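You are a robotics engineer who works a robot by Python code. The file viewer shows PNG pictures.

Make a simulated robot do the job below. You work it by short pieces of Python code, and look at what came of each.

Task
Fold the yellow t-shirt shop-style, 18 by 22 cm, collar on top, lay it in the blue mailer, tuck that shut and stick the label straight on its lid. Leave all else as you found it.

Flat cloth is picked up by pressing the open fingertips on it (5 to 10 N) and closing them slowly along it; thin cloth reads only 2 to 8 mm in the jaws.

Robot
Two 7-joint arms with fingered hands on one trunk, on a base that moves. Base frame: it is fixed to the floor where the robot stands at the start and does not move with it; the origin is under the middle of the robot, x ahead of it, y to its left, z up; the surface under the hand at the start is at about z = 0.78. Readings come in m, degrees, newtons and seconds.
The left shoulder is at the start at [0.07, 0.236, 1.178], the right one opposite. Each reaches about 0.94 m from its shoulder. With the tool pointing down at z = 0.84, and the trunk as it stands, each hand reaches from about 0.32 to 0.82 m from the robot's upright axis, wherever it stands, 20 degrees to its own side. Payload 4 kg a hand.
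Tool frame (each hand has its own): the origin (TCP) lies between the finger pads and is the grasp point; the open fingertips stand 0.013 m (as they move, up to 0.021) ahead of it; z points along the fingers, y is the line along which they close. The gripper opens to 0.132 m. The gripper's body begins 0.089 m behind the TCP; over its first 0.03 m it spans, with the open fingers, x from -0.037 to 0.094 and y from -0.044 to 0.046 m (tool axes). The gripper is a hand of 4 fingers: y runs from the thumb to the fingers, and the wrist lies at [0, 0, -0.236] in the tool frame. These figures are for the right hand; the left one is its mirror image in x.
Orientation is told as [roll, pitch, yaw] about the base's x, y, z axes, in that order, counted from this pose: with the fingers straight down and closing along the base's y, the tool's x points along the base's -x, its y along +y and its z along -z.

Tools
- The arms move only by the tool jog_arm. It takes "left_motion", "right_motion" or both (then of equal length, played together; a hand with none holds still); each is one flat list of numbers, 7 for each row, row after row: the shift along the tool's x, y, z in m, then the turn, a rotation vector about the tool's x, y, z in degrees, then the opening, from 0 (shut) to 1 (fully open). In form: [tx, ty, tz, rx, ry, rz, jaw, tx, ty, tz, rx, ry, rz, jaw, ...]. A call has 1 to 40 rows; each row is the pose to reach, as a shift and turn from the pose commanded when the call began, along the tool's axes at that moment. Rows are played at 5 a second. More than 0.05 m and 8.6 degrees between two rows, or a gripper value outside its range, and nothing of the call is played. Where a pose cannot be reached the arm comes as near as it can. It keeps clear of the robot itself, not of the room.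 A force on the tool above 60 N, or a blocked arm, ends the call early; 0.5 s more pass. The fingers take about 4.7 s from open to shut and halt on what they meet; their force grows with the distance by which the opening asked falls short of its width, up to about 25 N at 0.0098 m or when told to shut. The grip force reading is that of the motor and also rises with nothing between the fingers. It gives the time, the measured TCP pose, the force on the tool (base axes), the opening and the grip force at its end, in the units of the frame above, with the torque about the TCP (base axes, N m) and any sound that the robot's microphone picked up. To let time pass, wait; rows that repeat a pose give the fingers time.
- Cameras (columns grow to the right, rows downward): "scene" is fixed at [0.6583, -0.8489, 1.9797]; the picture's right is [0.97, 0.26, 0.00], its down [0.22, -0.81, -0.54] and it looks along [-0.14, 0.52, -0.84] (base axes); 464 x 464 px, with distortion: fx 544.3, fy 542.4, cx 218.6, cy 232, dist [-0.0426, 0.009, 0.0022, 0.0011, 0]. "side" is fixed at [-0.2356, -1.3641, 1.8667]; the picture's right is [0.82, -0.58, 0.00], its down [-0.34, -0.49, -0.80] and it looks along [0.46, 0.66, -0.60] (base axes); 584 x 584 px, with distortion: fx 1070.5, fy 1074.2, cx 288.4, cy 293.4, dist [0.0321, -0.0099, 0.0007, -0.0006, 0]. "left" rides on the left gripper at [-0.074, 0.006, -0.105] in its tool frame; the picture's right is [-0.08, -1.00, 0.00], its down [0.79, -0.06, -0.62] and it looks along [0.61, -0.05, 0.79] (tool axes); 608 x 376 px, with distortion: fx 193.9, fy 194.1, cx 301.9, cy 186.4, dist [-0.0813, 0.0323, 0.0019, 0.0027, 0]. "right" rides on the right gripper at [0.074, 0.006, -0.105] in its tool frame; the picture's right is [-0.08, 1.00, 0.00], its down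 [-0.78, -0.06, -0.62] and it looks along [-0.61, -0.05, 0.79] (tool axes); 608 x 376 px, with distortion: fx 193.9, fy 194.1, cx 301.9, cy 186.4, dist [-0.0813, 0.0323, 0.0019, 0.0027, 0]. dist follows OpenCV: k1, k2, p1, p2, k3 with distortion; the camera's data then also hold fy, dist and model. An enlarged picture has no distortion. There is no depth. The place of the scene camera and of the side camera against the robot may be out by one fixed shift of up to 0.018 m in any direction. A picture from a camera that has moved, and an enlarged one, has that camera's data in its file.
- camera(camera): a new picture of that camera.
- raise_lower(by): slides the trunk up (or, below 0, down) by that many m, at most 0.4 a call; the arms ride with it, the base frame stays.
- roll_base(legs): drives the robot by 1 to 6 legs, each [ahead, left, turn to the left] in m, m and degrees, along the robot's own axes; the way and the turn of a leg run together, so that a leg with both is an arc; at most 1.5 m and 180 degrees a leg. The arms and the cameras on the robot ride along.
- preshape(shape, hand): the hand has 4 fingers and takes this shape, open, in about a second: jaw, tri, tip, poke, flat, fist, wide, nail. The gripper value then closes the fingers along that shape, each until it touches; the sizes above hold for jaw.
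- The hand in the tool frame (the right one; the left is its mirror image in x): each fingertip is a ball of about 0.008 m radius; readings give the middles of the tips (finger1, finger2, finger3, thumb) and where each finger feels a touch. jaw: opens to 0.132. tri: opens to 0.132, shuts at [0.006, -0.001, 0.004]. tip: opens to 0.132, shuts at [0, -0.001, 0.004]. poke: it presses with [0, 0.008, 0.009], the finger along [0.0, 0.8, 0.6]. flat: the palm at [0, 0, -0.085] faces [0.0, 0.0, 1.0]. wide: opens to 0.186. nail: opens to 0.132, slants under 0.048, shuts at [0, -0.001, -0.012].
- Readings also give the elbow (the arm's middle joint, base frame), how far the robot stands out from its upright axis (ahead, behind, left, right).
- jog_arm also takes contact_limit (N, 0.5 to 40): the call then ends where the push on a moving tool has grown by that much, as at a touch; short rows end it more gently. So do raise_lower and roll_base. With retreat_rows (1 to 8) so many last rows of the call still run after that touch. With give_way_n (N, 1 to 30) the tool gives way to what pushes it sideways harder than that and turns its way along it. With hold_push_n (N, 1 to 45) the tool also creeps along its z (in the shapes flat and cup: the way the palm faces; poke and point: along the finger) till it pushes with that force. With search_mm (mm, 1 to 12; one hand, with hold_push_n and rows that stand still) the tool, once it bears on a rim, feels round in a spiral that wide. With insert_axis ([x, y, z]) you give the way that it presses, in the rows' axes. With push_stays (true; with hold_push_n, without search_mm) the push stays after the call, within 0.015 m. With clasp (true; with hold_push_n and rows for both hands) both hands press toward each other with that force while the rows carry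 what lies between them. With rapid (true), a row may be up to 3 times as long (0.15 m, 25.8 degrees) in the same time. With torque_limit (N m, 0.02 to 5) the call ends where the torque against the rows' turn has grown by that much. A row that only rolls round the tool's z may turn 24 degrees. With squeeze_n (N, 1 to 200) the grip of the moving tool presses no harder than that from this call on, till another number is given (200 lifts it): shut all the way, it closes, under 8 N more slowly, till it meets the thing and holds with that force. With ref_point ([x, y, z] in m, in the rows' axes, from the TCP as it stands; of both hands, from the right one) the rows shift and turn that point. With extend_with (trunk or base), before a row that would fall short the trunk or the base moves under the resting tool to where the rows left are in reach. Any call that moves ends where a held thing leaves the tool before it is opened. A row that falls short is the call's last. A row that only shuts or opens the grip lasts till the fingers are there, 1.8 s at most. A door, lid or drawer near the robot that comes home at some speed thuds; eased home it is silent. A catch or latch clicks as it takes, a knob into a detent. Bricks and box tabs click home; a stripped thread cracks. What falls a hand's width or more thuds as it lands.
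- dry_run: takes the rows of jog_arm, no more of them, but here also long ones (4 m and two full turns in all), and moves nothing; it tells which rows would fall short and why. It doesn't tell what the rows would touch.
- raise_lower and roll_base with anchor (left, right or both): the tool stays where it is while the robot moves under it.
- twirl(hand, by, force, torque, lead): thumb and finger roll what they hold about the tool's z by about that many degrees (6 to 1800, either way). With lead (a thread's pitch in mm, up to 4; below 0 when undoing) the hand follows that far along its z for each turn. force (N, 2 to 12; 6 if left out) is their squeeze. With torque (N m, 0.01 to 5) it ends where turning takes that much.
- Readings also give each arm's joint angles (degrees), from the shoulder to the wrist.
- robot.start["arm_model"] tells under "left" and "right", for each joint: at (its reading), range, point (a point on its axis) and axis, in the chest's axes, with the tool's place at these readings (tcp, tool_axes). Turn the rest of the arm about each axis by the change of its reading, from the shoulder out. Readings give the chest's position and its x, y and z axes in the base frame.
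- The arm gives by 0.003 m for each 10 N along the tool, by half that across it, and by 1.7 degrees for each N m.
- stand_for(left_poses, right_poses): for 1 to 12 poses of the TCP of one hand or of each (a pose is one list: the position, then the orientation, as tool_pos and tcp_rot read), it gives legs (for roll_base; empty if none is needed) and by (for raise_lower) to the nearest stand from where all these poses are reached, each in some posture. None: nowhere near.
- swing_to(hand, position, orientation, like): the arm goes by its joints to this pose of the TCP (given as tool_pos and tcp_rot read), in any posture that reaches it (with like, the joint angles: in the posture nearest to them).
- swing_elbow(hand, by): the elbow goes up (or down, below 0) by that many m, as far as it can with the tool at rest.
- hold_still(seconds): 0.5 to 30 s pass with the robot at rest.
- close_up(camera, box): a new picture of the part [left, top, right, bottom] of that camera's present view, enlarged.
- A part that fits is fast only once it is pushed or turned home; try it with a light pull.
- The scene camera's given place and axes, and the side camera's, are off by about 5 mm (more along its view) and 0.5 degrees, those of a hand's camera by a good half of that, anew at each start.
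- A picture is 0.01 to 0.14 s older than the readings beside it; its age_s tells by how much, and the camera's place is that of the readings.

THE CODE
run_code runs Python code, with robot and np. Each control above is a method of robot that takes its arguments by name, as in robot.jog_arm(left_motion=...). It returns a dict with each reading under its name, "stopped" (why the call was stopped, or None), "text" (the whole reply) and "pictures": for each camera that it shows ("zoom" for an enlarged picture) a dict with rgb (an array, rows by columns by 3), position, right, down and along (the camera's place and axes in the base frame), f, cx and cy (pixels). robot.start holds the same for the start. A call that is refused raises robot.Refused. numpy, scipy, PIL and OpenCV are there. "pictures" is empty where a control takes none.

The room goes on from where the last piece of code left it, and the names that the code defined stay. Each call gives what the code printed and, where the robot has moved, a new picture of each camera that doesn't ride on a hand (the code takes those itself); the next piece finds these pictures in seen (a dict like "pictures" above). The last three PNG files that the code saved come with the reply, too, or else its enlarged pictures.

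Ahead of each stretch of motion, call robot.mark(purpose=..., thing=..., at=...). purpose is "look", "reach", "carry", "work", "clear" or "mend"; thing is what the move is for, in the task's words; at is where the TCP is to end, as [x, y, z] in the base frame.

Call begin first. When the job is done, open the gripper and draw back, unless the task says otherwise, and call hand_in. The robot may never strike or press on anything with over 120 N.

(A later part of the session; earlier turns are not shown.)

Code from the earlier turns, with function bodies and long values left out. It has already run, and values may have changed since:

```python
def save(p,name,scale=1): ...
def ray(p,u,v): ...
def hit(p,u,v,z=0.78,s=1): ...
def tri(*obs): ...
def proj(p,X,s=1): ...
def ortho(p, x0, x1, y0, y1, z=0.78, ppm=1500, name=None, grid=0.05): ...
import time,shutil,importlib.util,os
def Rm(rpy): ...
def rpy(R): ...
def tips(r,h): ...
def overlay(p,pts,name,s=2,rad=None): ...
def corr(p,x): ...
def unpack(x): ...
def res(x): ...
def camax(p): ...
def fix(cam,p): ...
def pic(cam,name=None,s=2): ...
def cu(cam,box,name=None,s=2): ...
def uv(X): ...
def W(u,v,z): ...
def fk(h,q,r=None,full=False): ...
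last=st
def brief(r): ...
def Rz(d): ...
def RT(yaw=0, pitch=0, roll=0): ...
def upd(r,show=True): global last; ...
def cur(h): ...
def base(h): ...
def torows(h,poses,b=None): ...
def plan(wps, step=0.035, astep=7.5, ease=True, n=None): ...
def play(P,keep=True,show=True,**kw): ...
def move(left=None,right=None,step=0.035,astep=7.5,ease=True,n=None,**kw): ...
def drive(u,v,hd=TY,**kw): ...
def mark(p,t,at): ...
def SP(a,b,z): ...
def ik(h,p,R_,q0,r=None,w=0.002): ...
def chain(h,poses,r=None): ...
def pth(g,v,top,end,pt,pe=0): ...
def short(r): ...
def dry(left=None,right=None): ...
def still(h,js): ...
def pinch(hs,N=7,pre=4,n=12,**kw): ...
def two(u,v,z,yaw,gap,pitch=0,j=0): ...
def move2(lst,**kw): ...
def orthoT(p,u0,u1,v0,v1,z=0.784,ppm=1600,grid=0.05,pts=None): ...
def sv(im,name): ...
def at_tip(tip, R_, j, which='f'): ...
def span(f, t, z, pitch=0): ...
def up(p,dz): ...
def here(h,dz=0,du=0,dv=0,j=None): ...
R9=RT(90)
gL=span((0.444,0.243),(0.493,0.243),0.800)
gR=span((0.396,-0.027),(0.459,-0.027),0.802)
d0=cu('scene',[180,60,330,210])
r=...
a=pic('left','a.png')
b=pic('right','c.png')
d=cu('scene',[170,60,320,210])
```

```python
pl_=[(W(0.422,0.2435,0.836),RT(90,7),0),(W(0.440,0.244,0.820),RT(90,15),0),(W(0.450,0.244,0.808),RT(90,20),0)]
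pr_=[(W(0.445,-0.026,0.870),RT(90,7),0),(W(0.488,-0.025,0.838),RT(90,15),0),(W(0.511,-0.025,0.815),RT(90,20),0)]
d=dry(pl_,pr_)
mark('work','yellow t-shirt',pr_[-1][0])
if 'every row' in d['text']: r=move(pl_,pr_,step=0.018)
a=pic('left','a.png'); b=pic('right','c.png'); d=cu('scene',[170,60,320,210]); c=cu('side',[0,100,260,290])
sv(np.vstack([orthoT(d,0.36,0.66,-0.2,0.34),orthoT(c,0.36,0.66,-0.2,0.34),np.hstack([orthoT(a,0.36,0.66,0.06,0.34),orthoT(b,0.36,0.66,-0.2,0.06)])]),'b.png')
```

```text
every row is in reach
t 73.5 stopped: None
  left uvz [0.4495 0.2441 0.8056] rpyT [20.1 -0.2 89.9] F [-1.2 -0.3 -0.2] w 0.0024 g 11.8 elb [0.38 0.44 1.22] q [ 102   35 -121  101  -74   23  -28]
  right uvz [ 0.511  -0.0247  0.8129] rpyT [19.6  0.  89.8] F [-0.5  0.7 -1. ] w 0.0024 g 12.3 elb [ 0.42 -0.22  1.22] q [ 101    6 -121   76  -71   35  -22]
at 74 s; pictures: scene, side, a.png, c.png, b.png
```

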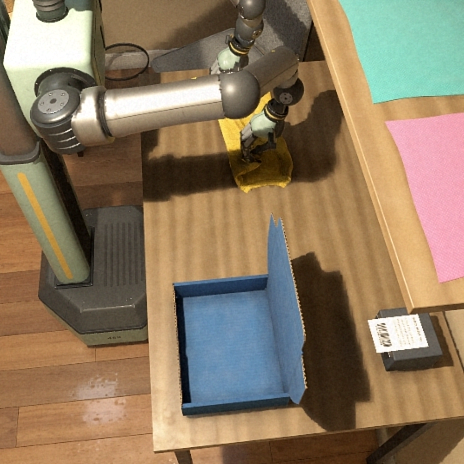

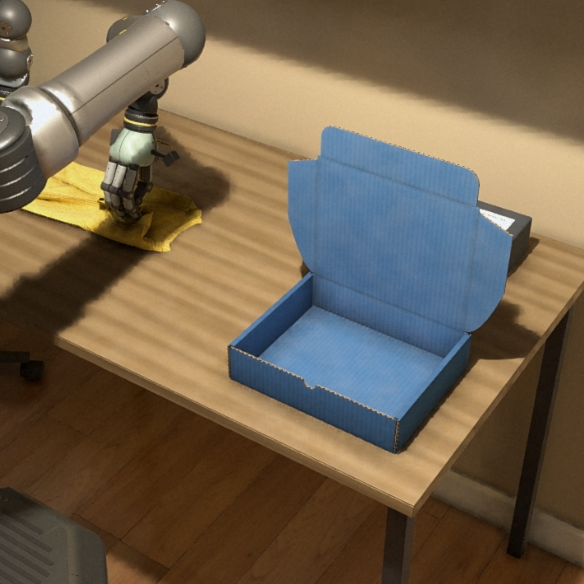

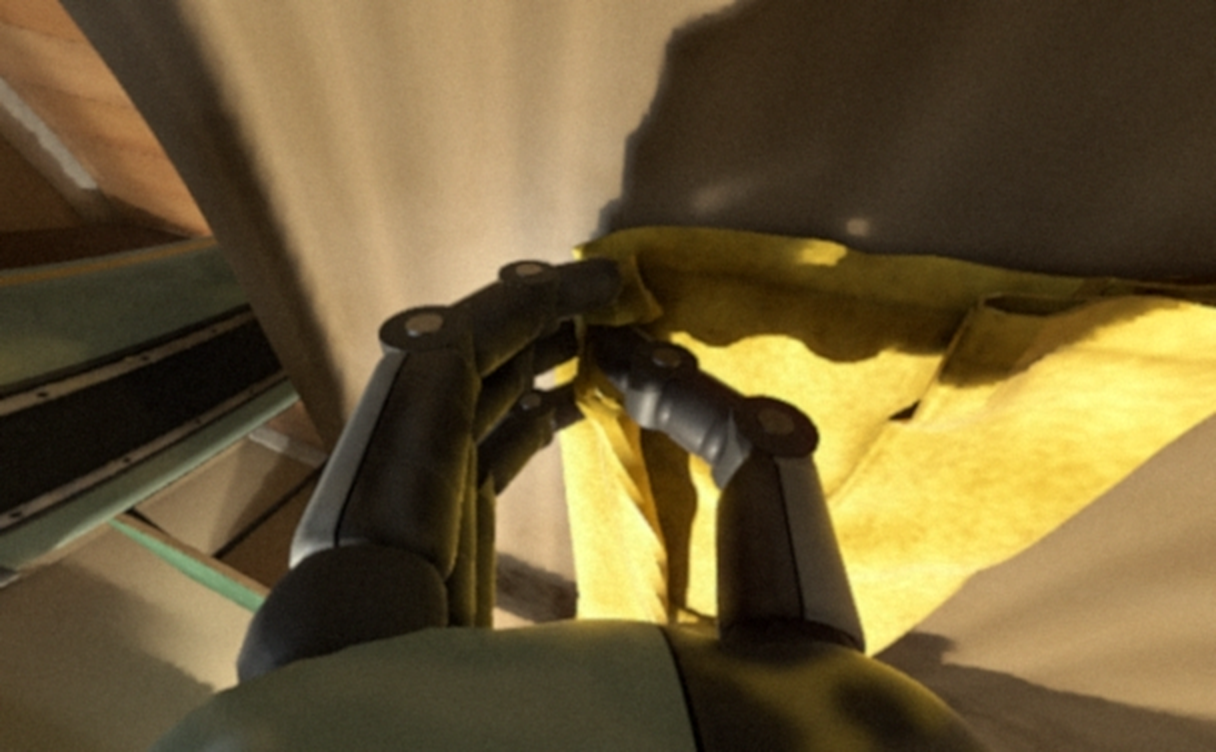

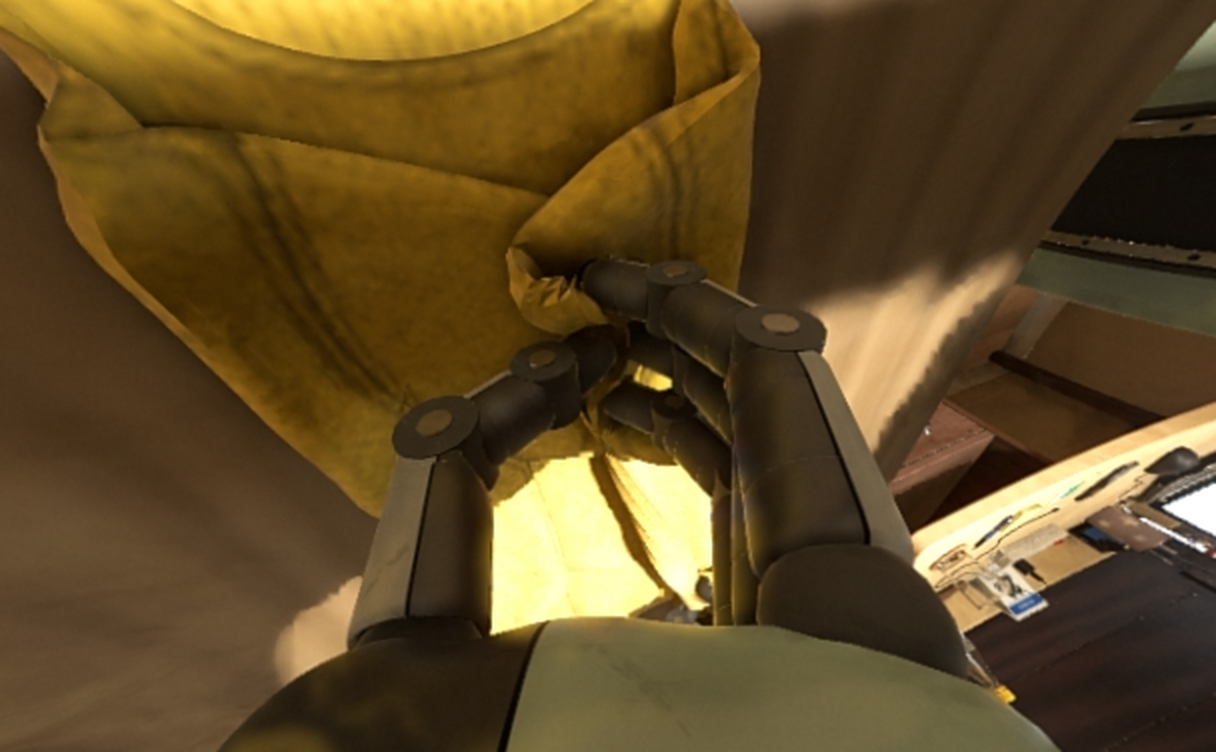

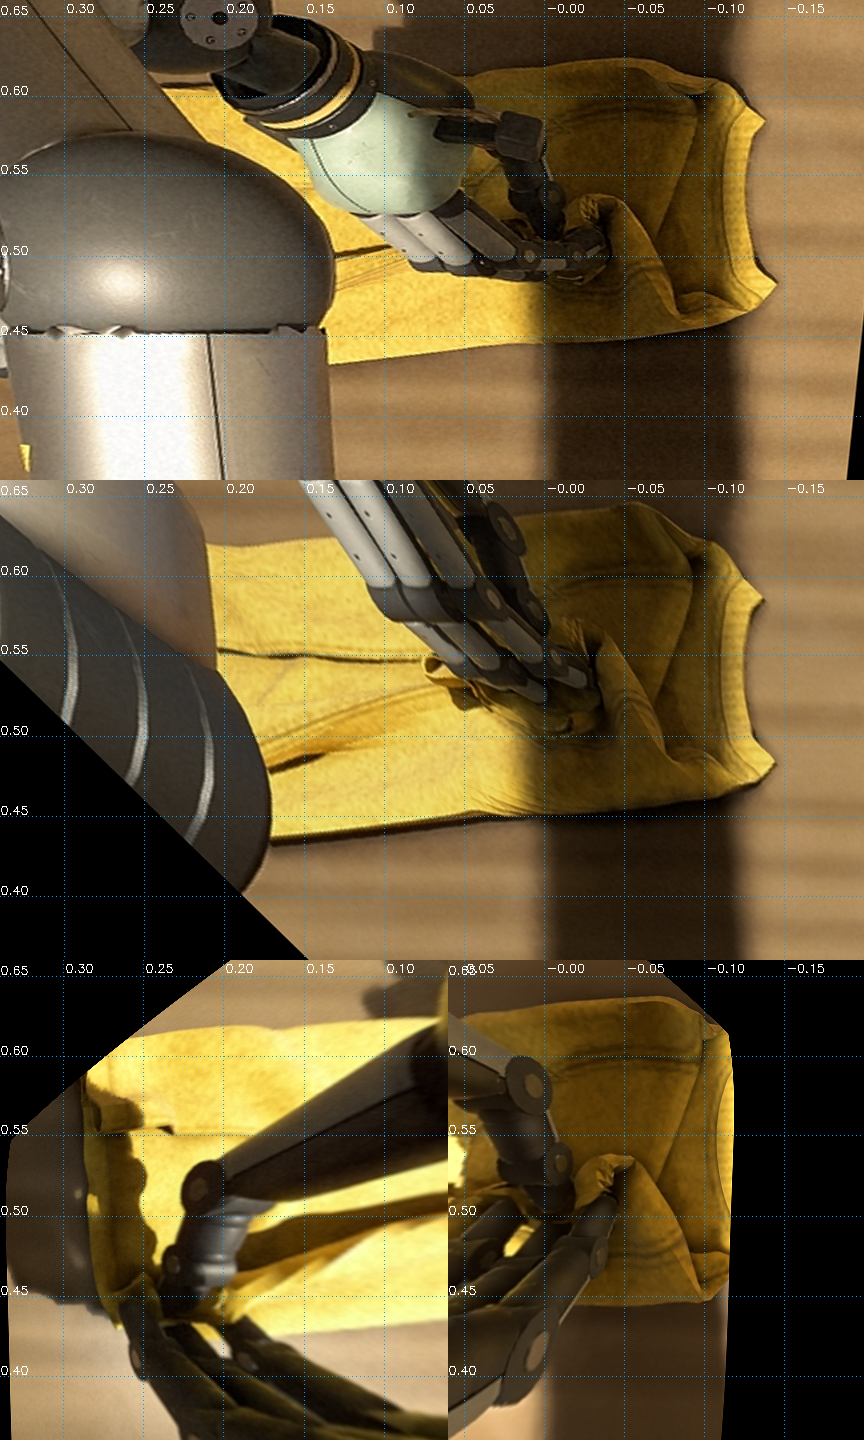

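```python
mark('clear','yellow t-shirt',W(0.54,-0.025,0.87))
Rr_=RT(90,20)
P={'left':[(W(u,0.244,z),RT(90,pt),j) for u,z,pt,j in [(0.453,0.809,20,.06),(0.458,0.810,19,.12),(0.466,0.812,17,.18),(0.476,0.814,14,.24),(0.486,0.818,11,.28),(0.492,0.830,8,.3),(0.494,0.850,5,.3),(0.494,0.870,3,.3)]],
   'right':[(W(u,-0.025,z),RT(90,pt),j) for u,z,pt,j in [(0.514,0.816,20,.06),(0.518,0.818,19,.12),(0.523,0.821,17,.18),(0.529,0.824,14,.24),(0.535,0.829,11,.28),(0.540,0.840,8,.3),(0.542,0.856,5,.3),(0.542,0.875,3,.3)]]}
r=play(P)
time.sleep(0.5)
a=pic('left','a.png'); b=pic('right','c.png'); d=cu('scene',[170,60,320,210]); c=cu('side',[0,100,260,290])
sv(np.vstack([orthoT(d,0.36,0.66,-0.2,0.34),orthoT(c,0.36,0.66,-0.2,0.34),np.hstack([orthoT(a,0.36,0.66,0.06,0.34),orthoT(b,0.36,0.66,-0.2,0.06)])]),'b.png')
```

```text
t 75.6 stopped: None
  left uvz [0.4935 0.2435 0.8676] rpyT [ 3.  -0.1 89.9] F [-0.7 -0.3 -0.1] w 0.0389 g 0.1 elb [0.35 0.46 1.27] q [ 112   41 -119  111  -72   13  -22]
  right uvz [ 0.5425 -0.0258  0.8728] rpyT [ 3.1 -0.2 89.6] F [ 0.1 -0.  -0.2] w 0.0392 g 0.1 elb [ 0.41 -0.26  1.28] q [ 109   12 -117   91  -68   21  -12]
at 76 s; pictures: scene, side, a.png, c.png, b.png
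```

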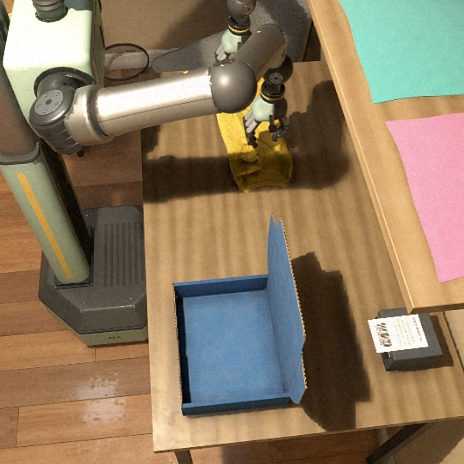

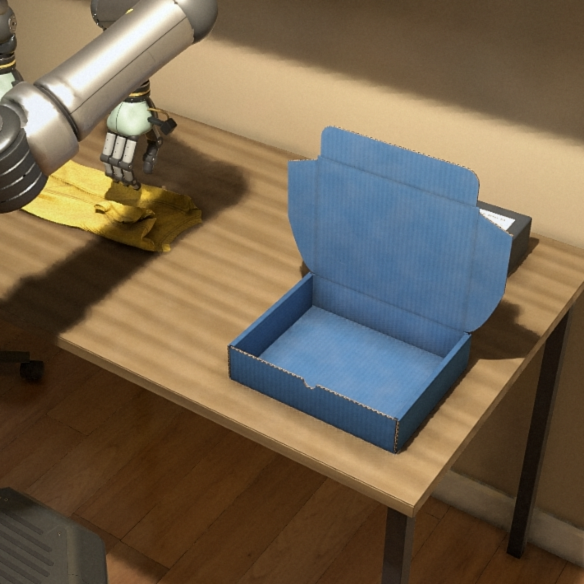

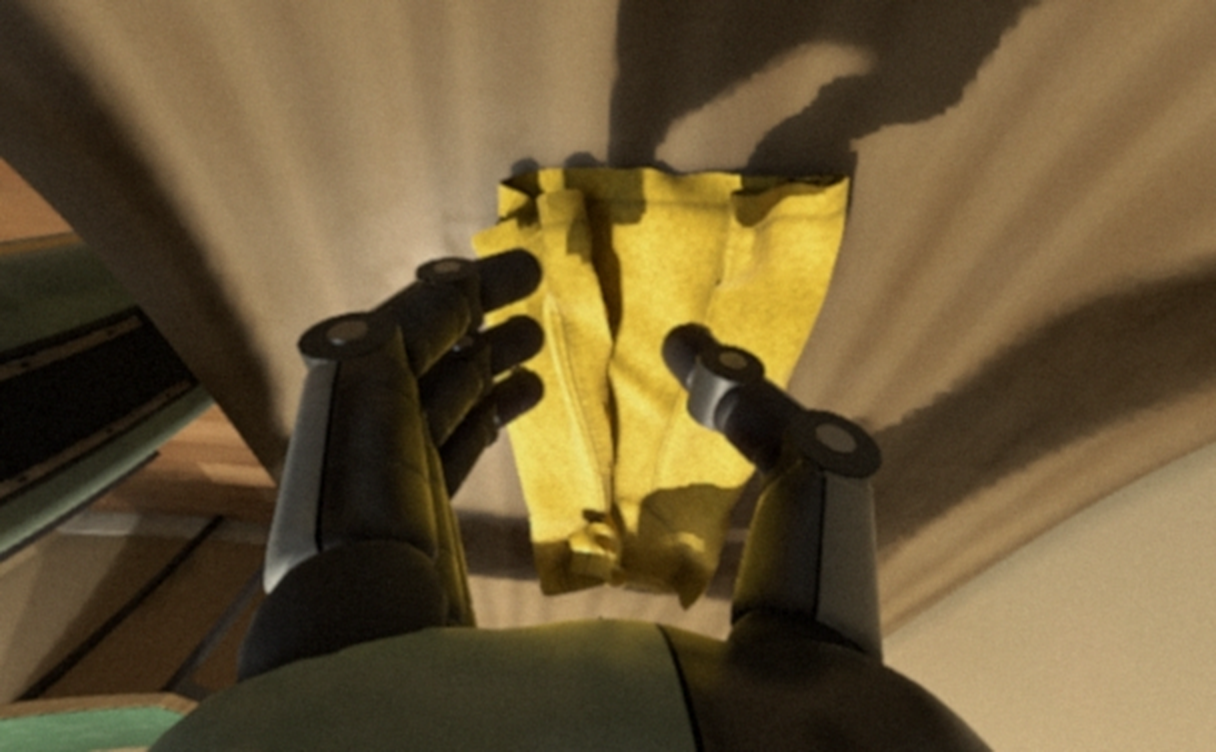

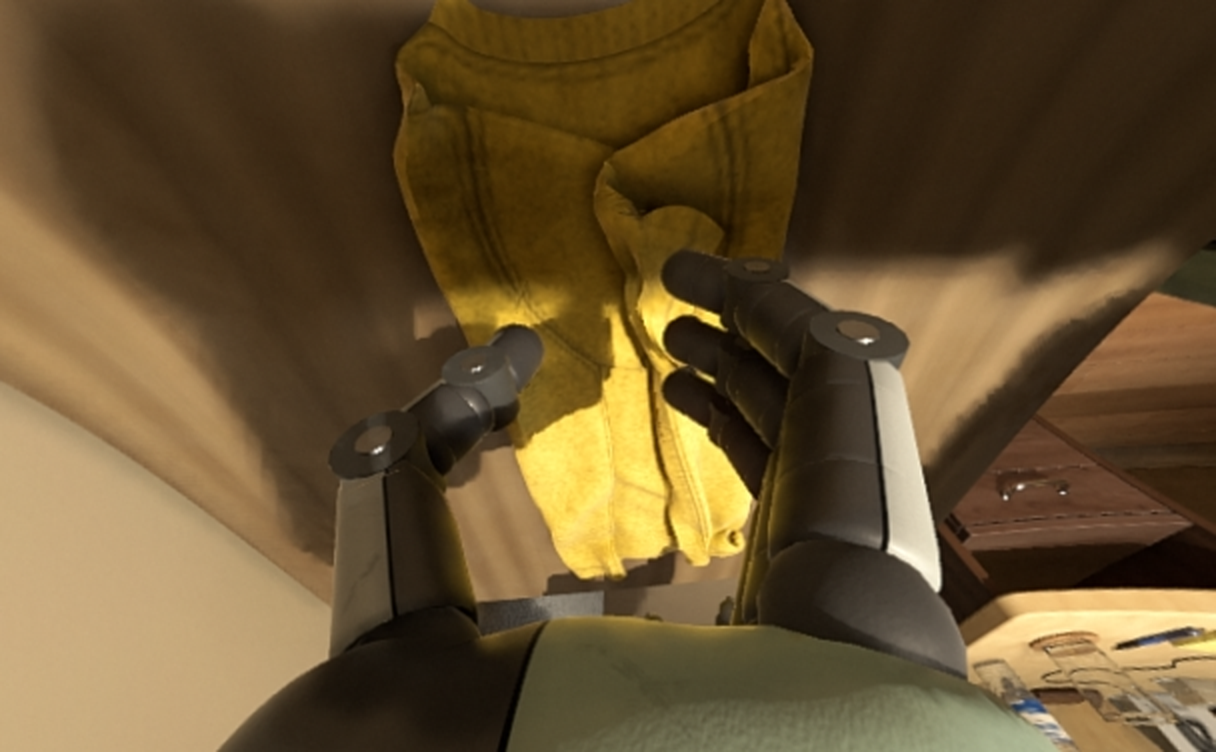

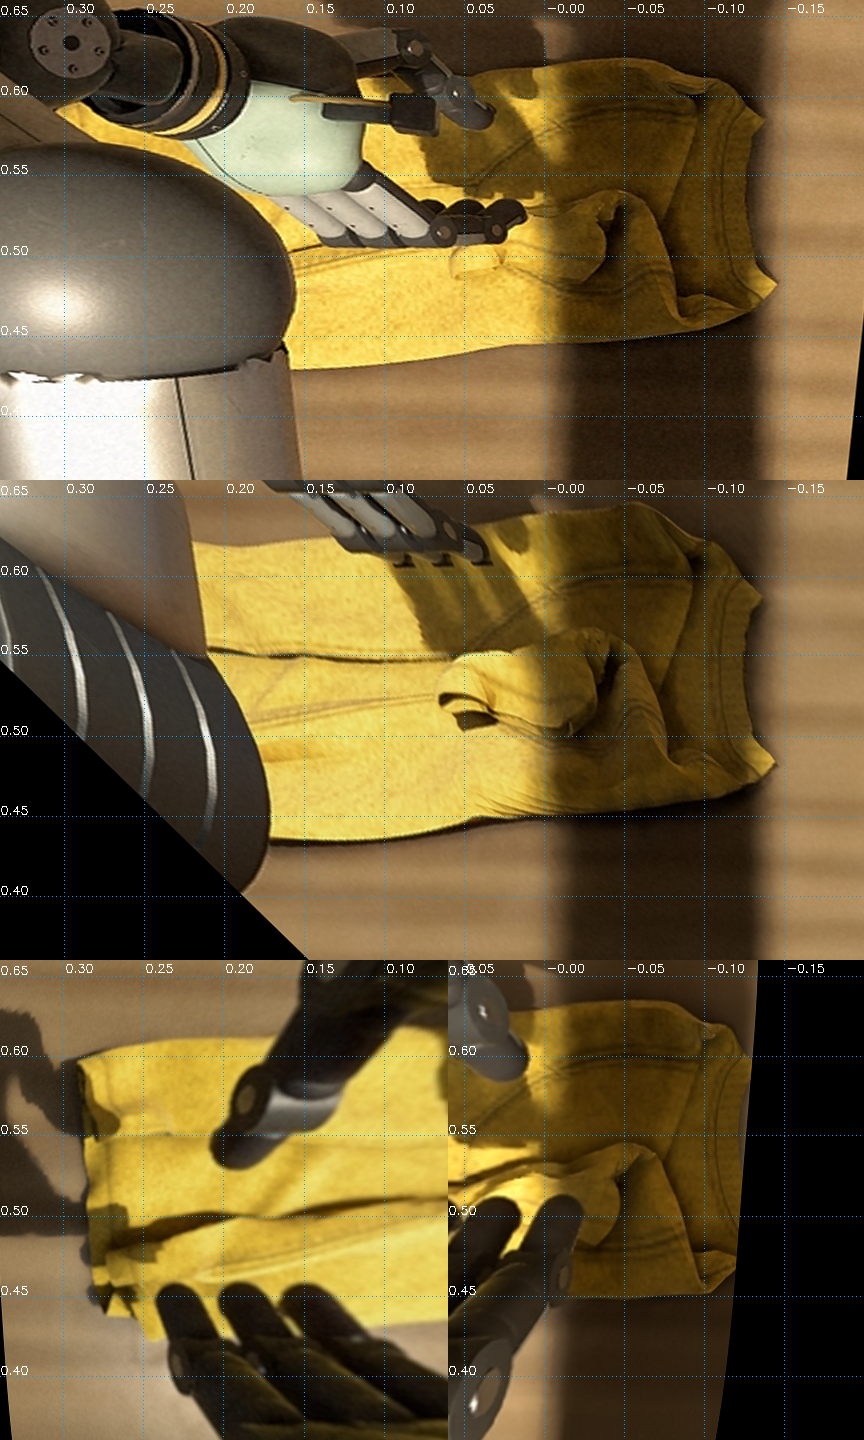

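```python
e3=cu('side',[80,170,210,270],'c.png',1.8)
e2=cu('right',[270,60,400,200],'b.png',1.8)
e4=cu('scene',[220,120,300,200],'a.png',2)
```

```text
at 76 s; pictures: c.png, b.png, a.png
```

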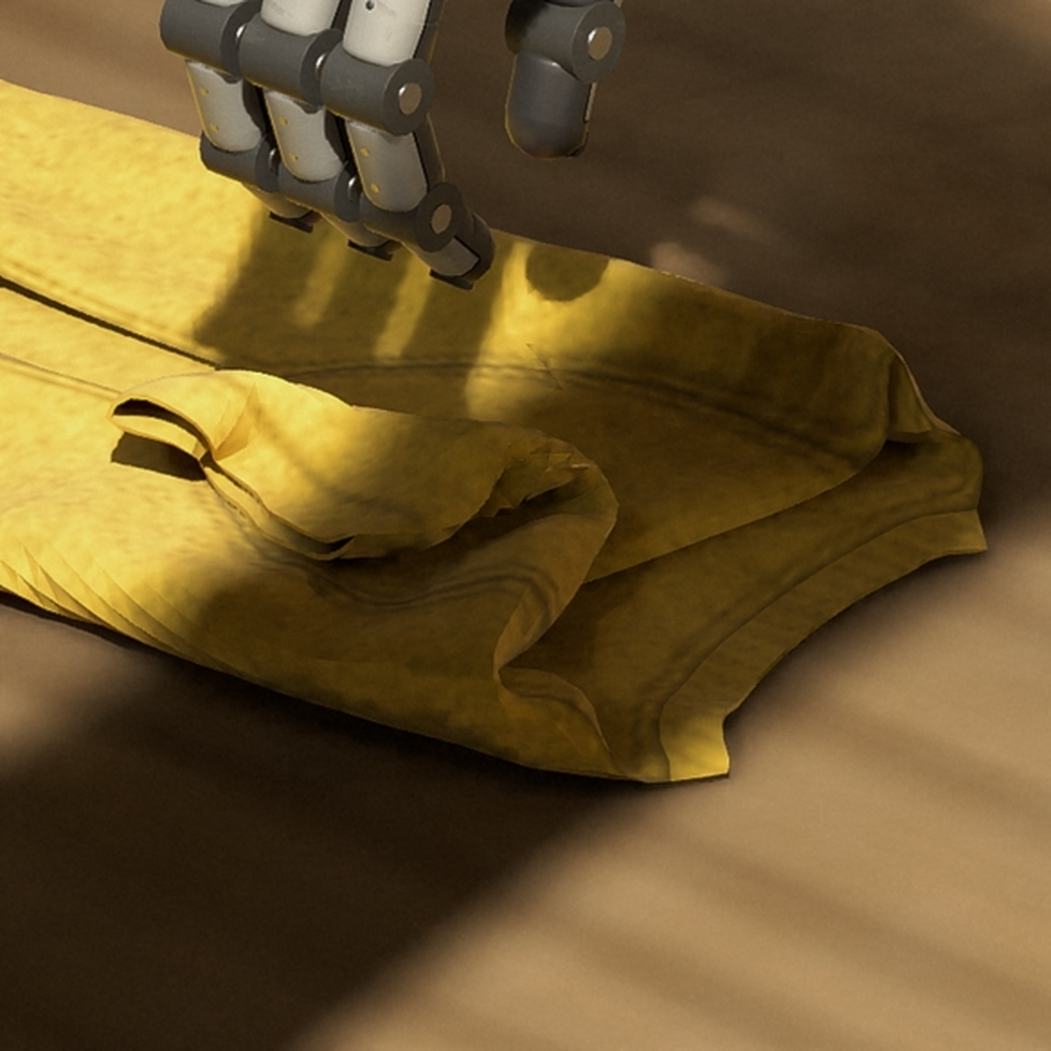

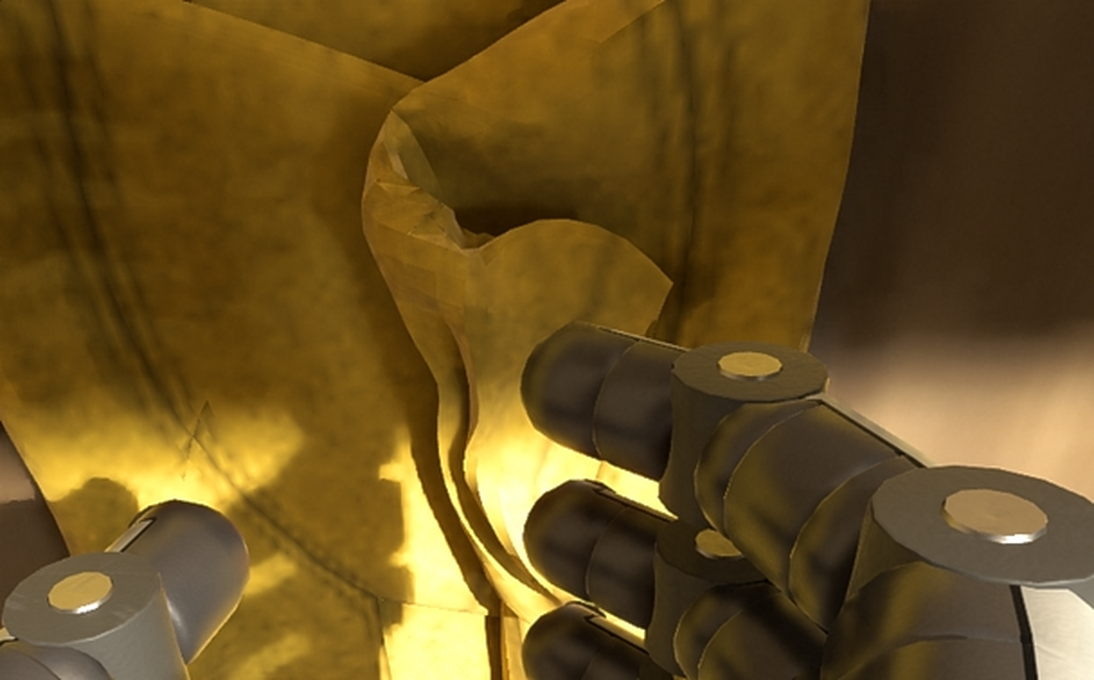

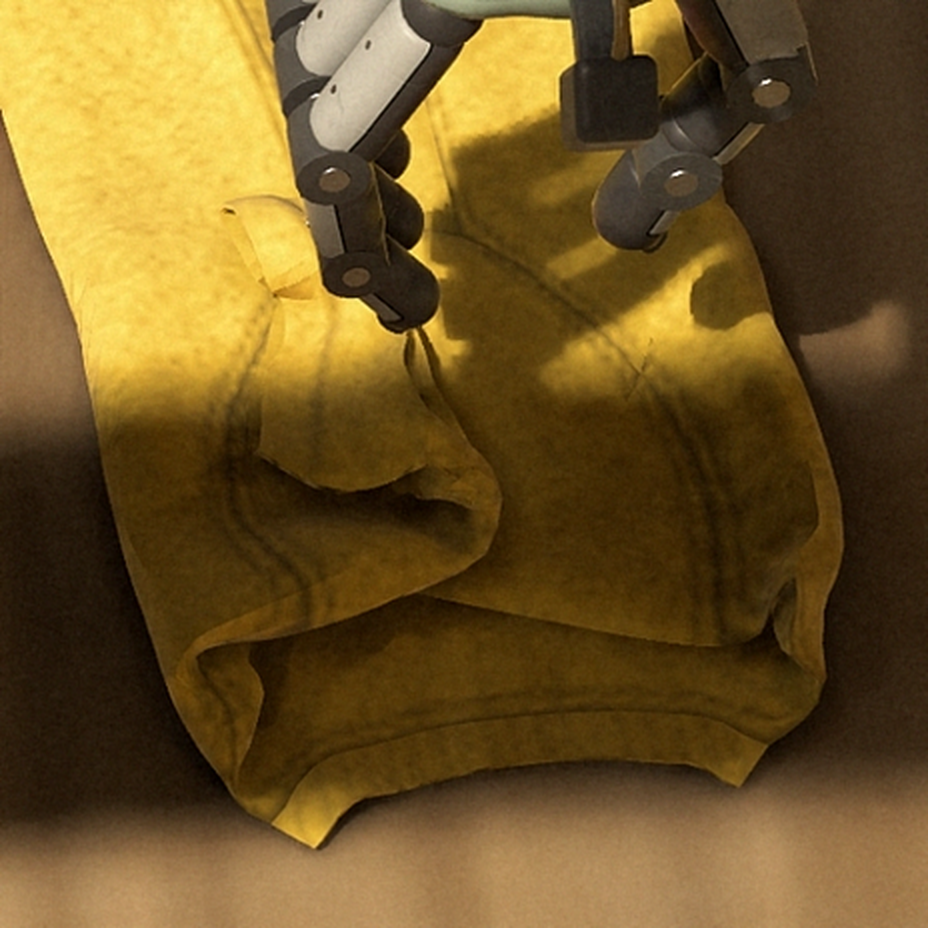

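```python
for n,o in dict(tip=((e3,338,558,1.8),(e4,262,456,2)),low=((e3,112,410,1.8),(e4,225,210,2)),mid=((e3,203,457,1.8),(e4,275,295,2)),hinge=((e3,612,495,1.8),(e4,498,510,2)),crease=((e3,490,505,1.8),(e4,420,470,2)),
  nearTop=((e3,497,675,1.8),(e4,192,660,2)),neckN=((e3,729,777,1.8),(e4,317,849,2)),neckF=((e3,986,549,1.8),(e4,740,787,2)),farTop=((e3,893,350,1.8),(e4,815,470,2))).items():
    X,e=tri(*o); print(n,uv(X),e)
# half fold candidates: left far, right near
def hf(u,v,z,yaw,pitch,roll=0,j=0): return (W(u,v,z),RT(yaw,pitch,roll),j)
for yawL,yawR,pL_,pR_ in [(0,0,0,0),(0,0,8,-8),(0,0,0,-12),(180,0,0,-12),(0,180,0,-12)]:
    print(yawL,yawR,pL_,pR_)
    LL=[hf(0.592,-0.08,0.88,yawL if yawL!=180 else 179,pL_,0,.3),hf(0.592,-0.08,0.80,yawL,pL_),hf(0.585,0.08,0.97,yawL,pL_),hf(0.572,0.25,0.83,yawL,pL_)]
    RR=[hf(0.47,-0.08,0.88,yawR if yawR!=180 else 179,pR_,0,.3),hf(0.47,-0.08,0.80,yawR,pR_),hf(0.463,0.08,0.97,yawR,pR_),hf(0.45,0.25,0.83,yawR,pR_)]
    try: dry(LL,RR)
    except Exception as ex: print(ex)
```

```text
tip [ 0.483  -0.0373  0.7996] [0.0013, 0.0013]
low [0.4815 0.0263 0.8169] [0.0008, 0.0008]
mid [0.492  0.0095 0.8044] [0.0015, 0.0015]
hinge [ 0.5374 -0.0669  0.8014] [0.003, 0.003]
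crease [ 0.5209 -0.0474  0.7986] [0.0006, 0.0006]
nearTop [ 0.4575 -0.1051  0.8084] [0.001, 0.001]
neckN [ 0.4831 -0.1459  0.7836] [0.0002, 0.0002]
neckF [ 0.5848 -0.1389  0.7852] [0.0006, 0.0006]
farTop [ 0.6126 -0.0815  0.8124] [0.0108, 0.0108]
0 0 0 0
    left hand would fall short: row 1, 2 (row 1: the arm would meet the other arm; short by 0.09 m and 24.0 degrees; another posture of the arm reaches the last pose; with extend_with the robot looks for a place from which the rows ar | right hand would fall short: row 2, 4 (row 2: the arm would meet the other arm; short by 0.071 m and 0.0 degrees; no clear posture reaches the last pose from here; it does with the base 0.071 m ahead and 0.071 to the left; it does
0 0 8 -8
    left hand would fall short: row 2 (row 2: joint 2 at its end (1 is at the shoulder); short by 0.039 m and 0.0 degrees; another posture of the arm reaches the last pose; with extend_with the robot looks for a place from which the r | right hand would fall short: row 4 (row 4: joint 2, 5 at its end (1 is at the shoulder); short by 0.022 m and 0.0 degrees; no clear posture reaches the last pose from here; it does with the base 0.071 m ahead and 0.071 to the left
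0 0 0 -12
    right hand would fall short: row 4 (row 4: joint 2, 5 at its end (1 is at the shoulder); short by 0.022 m and 0.0 degrees; no clear posture reaches the last pose from here; it does with the base 0.071 m ahead and 0.071 to the left
180 0 0 -12
    right hand would fall short: row 4 (row 4: joint 2, 5 at its end (1 is at the shoulder); short by 0.022 m and 0.0 degrees; no clear posture reaches the last pose from here; it does with the base 0.071 m ahead and 0.071 to the left
0 180 0 -12
    right hand would fall short: row 4 (row 4: joint 2, 5 at its end (1 is at the shoulder); short by 0.022 m and 0.0 degrees; no clear posture reaches the last pose from here; it does with the base 0.071 m ahead and 0.071 to the left
at 76 s; pictures: scene, side
```

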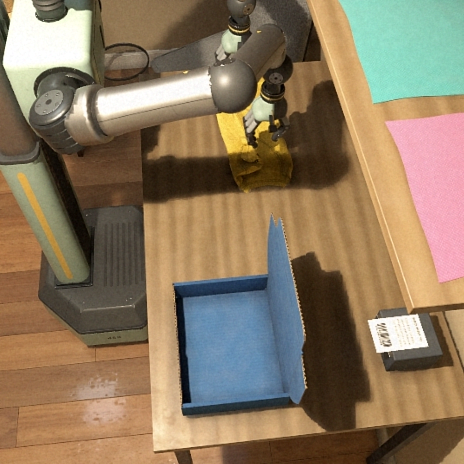

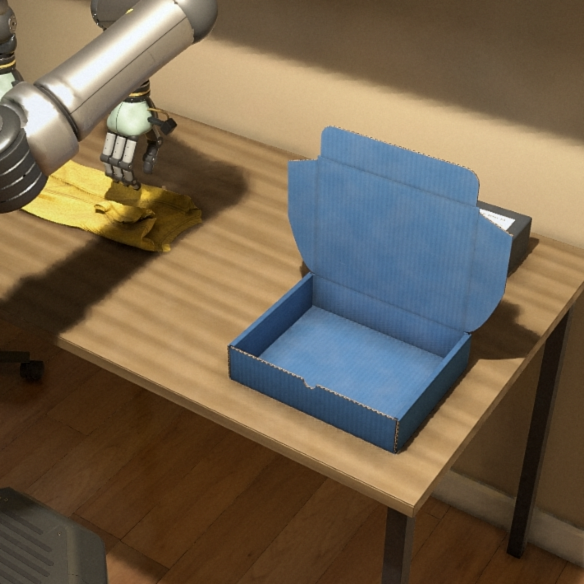

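```python
g1=cu('scene',[20,190,180,350],'a.png',1.6)
g2=cu('side',[340,440,484,584],'b.png',1.2)
print('leg',uv(hit(g2,265,330,0.755,1.2)))
def HF(u,v,z,pitch=0,roll=0,j=0,yaw=0): return (W(u,v,z),RT(yaw,pitch,roll),j)
for du,dv in [(0,0),(0.02,-0.05),(0.03,-0.08)]:
  for pL_,pR_ in [(3,-3),(0,-5)]:
    print(du,dv,pL_,pR_)
    LL=[HF(0.60+du,0.27+dv,0.87,pL_,0,.35),HF(0.578+du,0.262+dv,0.87,pL_,0,.35),HF(0.578+du,0.262+dv,0.795,pL_),HF(0.58+du,0.19+dv,0.92,pL_)]
    RR=[HF(0.44+du,0.1+dv,0.87,pR_,0,.35),HF(0.452+du,0.262+dv,0.87,pR_,0,.35),HF(0.452+du,0.262+dv,0.795,pR_),HF(0.454+du,0.19+dv,0.92,pR_)]
    dry(LL,RR)
```

```text
leg [ 0.2082 -0.7528  0.755 ]
0 0 3 -3
    right hand would fall short: row 2, 3, 4 (row 2: joint 2, 5 at its end (1 is at the shoulder); short by 0.031 m and 0.0 degrees; the last pose is in reach with the trunk moved by 0.05 m; with extend_with the robot looks for a plac
0 0 0 -5
    right hand would fall short: row 2, 3, 4 (row 2: joint 2, 5 at its end (1 is at the shoulder); short by 0.029 m and 0.0 degrees; the last pose is in reach with the trunk moved by 0.05 m; with extend_with the robot looks for a plac
0.02 -0.05 3 -3
    every row is in reach
0.02 -0.05 0 -5
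    every row is in reach
0.03 -0.08 3 -3
    every row is in reach
0.03 -0.08 0 -5
    every row is in reach
at 76 s; pictures: scene, side, a.png, b.png
```

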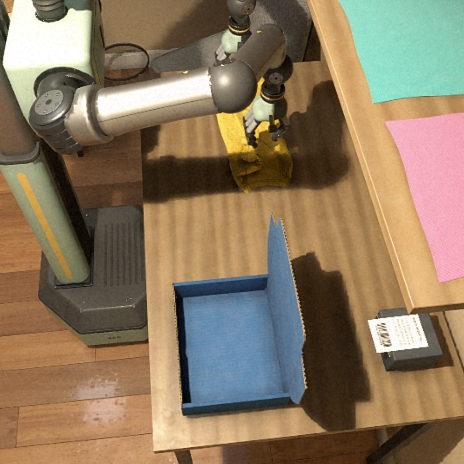

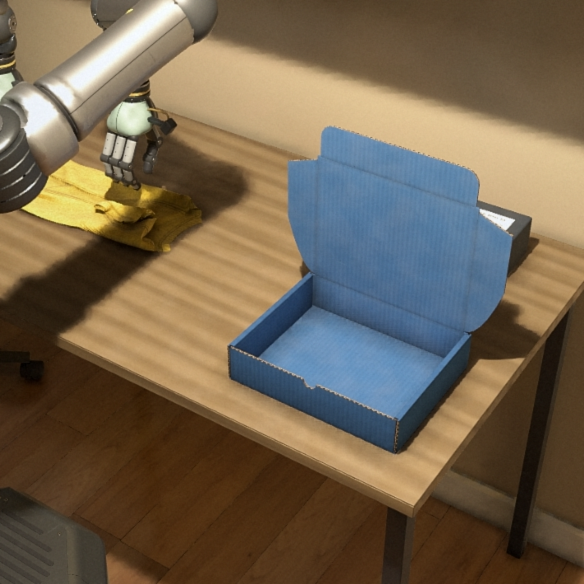

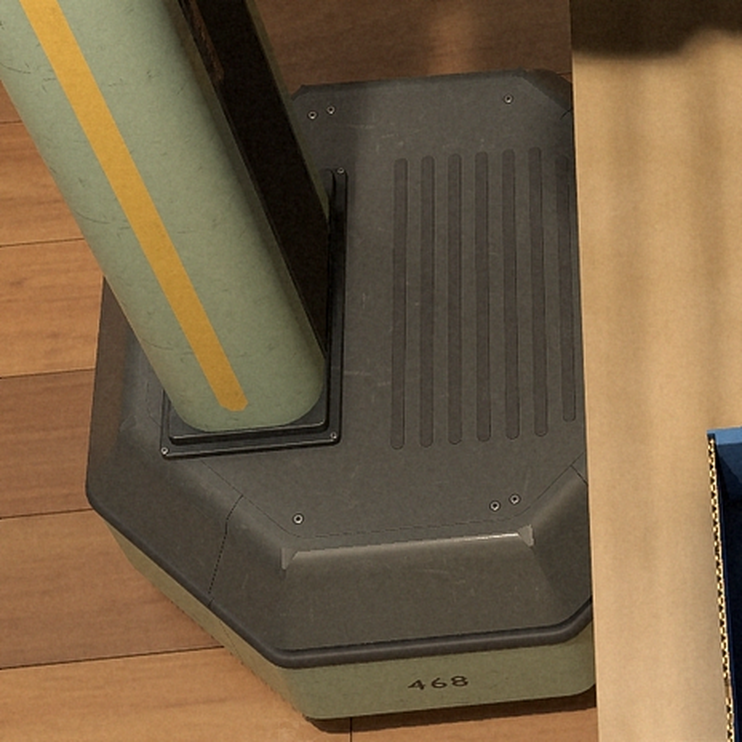

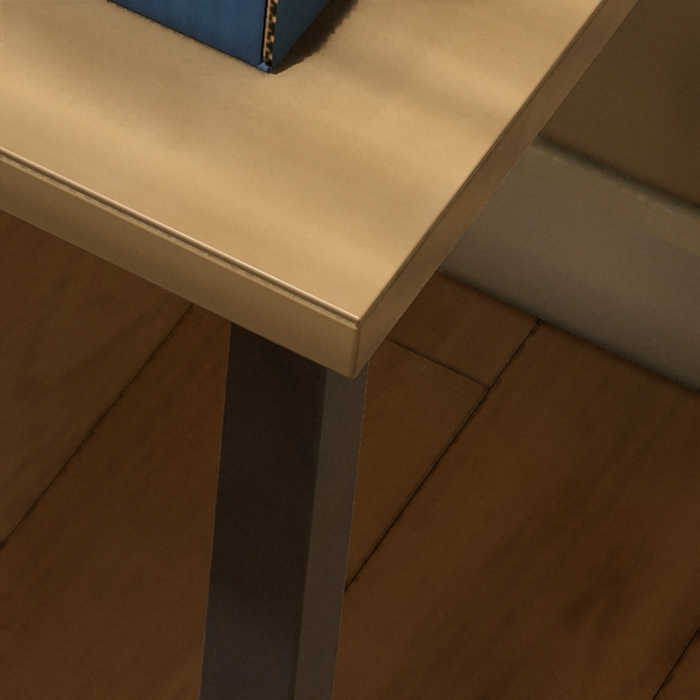

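```python
for z in (0.10,0.13,0.16):
    print(z,[np.round(uv(hit(g1,*q,z,1.6))[:2]-[0.009,0.021],3) for q in [(283,668),(565,642),(86,500)]])
# landing, as seen from a base moved to (0.0,-0.10)
du,dv=0.01,0.12
for rl in (0,20,30):
    LL=[HF(0.60,0.24,0.92,3),HF(0.585+du,0.08+dv,0.92,3),HF(0.595+du,-0.03+dv,0.88,3,rl/2),HF(0.598+du,-0.09+dv,0.82,3,rl),HF(0.598+du,-0.13+dv,0.84,3,rl,.3)]
    RR=[HF(0.45,0.1,0.92,-3),HF(0.459+du,0.08+dv,0.92,-3),HF(0.469+du,-0.03+dv,0.88,-3,rl/2),HF(0.472+du,-0.09+dv,0.82,-3,rl),HF(0.472+du,-0.13+dv,0.84,-3,rl,.3)]
    print(rl,uv(RT(0,0,rl)[:,2])); dry(LL,RR)
```

```text
0.1 [array([-0.119, -0.239]), array([ 0.104, -0.241]), array([-0.285, -0.075])]
0.13 [array([-0.112, -0.252]), array([ 0.107, -0.253]), array([-0.276, -0.09 ])]
0.16 [array([-0.105, -0.265]), array([ 0.11 , -0.266]), array([-0.266, -0.106])]
0 [ 0.  0. -1.]
    every row is in reach
20 [-0.      0.342  -0.9397]
    left hand would fall short: row 4, 5 (row 4: the arm would meet the other arm; short by 0.037 m and 4.0 degrees; no clear posture reaches the last pose from here; it does with the base 0.2 m ahead and 0.0 to the left; it does with
30 [-0.     0.5   -0.866]
    left hand would fall short: row 4, 5 (row 4: the arm would meet the other arm; short by 0.068 m and 12.0 degrees; no clear posture reaches the last pose from here; it does with the base 0.141 m ahead and -0.141 to the left; with e
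at 76 s; pictures: scene, side
```

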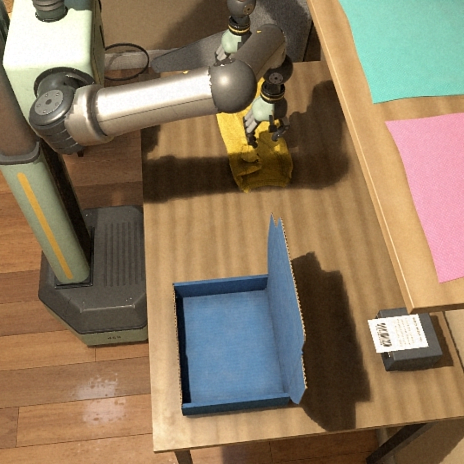

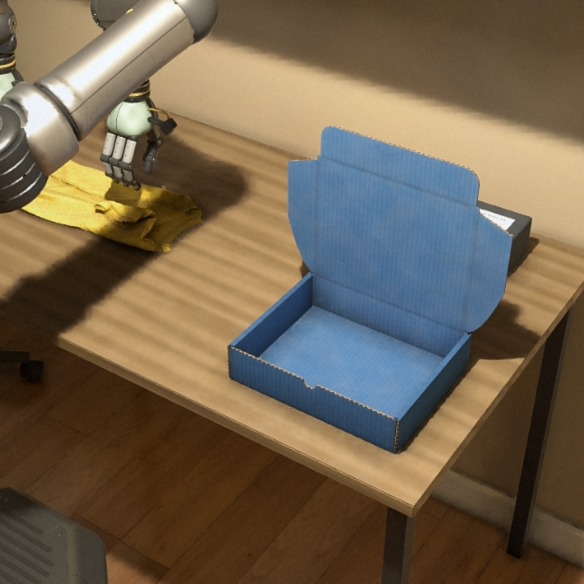

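```python
du,dv=0.0,0.17
for rl,pl2,pr2 in [(20,3,-3),(20,3,-10),(25,6,-12)]:
    LL=[HF(0.60,0.24,0.92,3),HF(0.585+du,0.0+dv,0.91,3),HF(0.595+du,-0.05+dv,0.87,pl2,rl/2),HF(0.598+du,-0.09+dv,0.82,pl2,rl),HF(0.598+du,-0.13+dv,0.84,pl2,rl,.3)]
    RR=[HF(0.45,0.1,0.92,-3),HF(0.459+du,0.0+dv,0.91,-3),HF(0.469+du,-0.05+dv,0.87,pr2,rl/2),HF(0.472+du,-0.09+dv,0.82,pr2,rl),HF(0.472+du,-0.13+dv,0.84,pr2,rl,.3)]
    print(rl,pl2,pr2); dry(LL,RR)
mark('reach','yellow t-shirt',W(0.452,0.265,0.80))
r=drive(-0.008,0.07)
LL=[HF(0.55,0.285,0.868,3,0,.38,50),HF(0.578,0.268,0.845,3,0,.42)]
RR=[HF(0.47,0.12,0.872,-2,0,.38,45),HF(0.452,0.268,0.845,-3,0,.42)]
d=dry(LL,RR)
if 'every row' in d['text']: r=move(LL,RR)
a=pic('left','a.png'); b=pic('right','c.png'); d=cu('scene',[170,60,320,210]); c=cu('side',[0,100,260,290])
sv(np.vstack([orthoT(d,0.38,0.66,-0.2,0.34),orthoT(c,0.38,0.66,-0.2,0.34),np.hstack([orthoT(a,0.38,0.66,0.07,0.34,pts=tips(last,'left')),orthoT(b,0.38,0.66,0.07,0.34,pts=tips(last,'right'))])]),'b.png')
```

```text
20 3 -3
    left hand would fall short: row 5 (row 5: the arm would meet the other arm; short by 0.039 m and 0.0 degrees; no clear posture reaches the last pose from here; it does with the base -0.071 m ahead and -0.071 to the left; it does w
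20 3 -10
    every row is in reach
25 6 -12
    left hand would fall short: row 5 (row 5: joint 2, 3, 5 at its end (1 is at the shoulder); short by 0.044 m and 0.0 degrees; no clear posture reaches the last pose from here; it does with the base 0.0 m ahead and -0.1 to the left 
t 77.2 stopped: None
  left uvz [0.4765 0.2918 0.8672] rpyT [ 3.   0.  89.9] F [-0.2 -0.2  0.1] w 0.0389 g 0.0 elb [0.33 0.51 1.27] q [ 112   41 -119  111  -72   13  -22]
  right uvz [0.5249 0.0231 0.8728] rpyT [ 2.9  0.2 89.7] F [ 0.   0.1 -0.2] w 0.0394 g 0.0 elb [ 0.39 -0.21  1.28] q [ 109   12 -117   91  -68   21  -12]
 base [-0.0132  0.0709  0.    ] 20.9
    every row is in reach
t 80.5 stopped: None
  left uvz [0.579  0.2679 0.8449] rpyT [ 0.2  2.9 -0.2] F [-0.2  0.3  0.2] w 0.054 g 0.1 elb [0.38 0.43 1.27] q [ 110   25 -128   86  -64   22 -121]
  right uvz [0.4521 0.2682 0.845 ] rpyT [ 0.1 -2.8 -0.1] F [-0.2 -0.   0.2] w 0.054 g 0.1 elb [ 0.37 -0.01  1.22] q [ 100  -23 -106   68  -74   13   91]
at 81 s; pictures: scene, side, a.png, c.png, b.png
```

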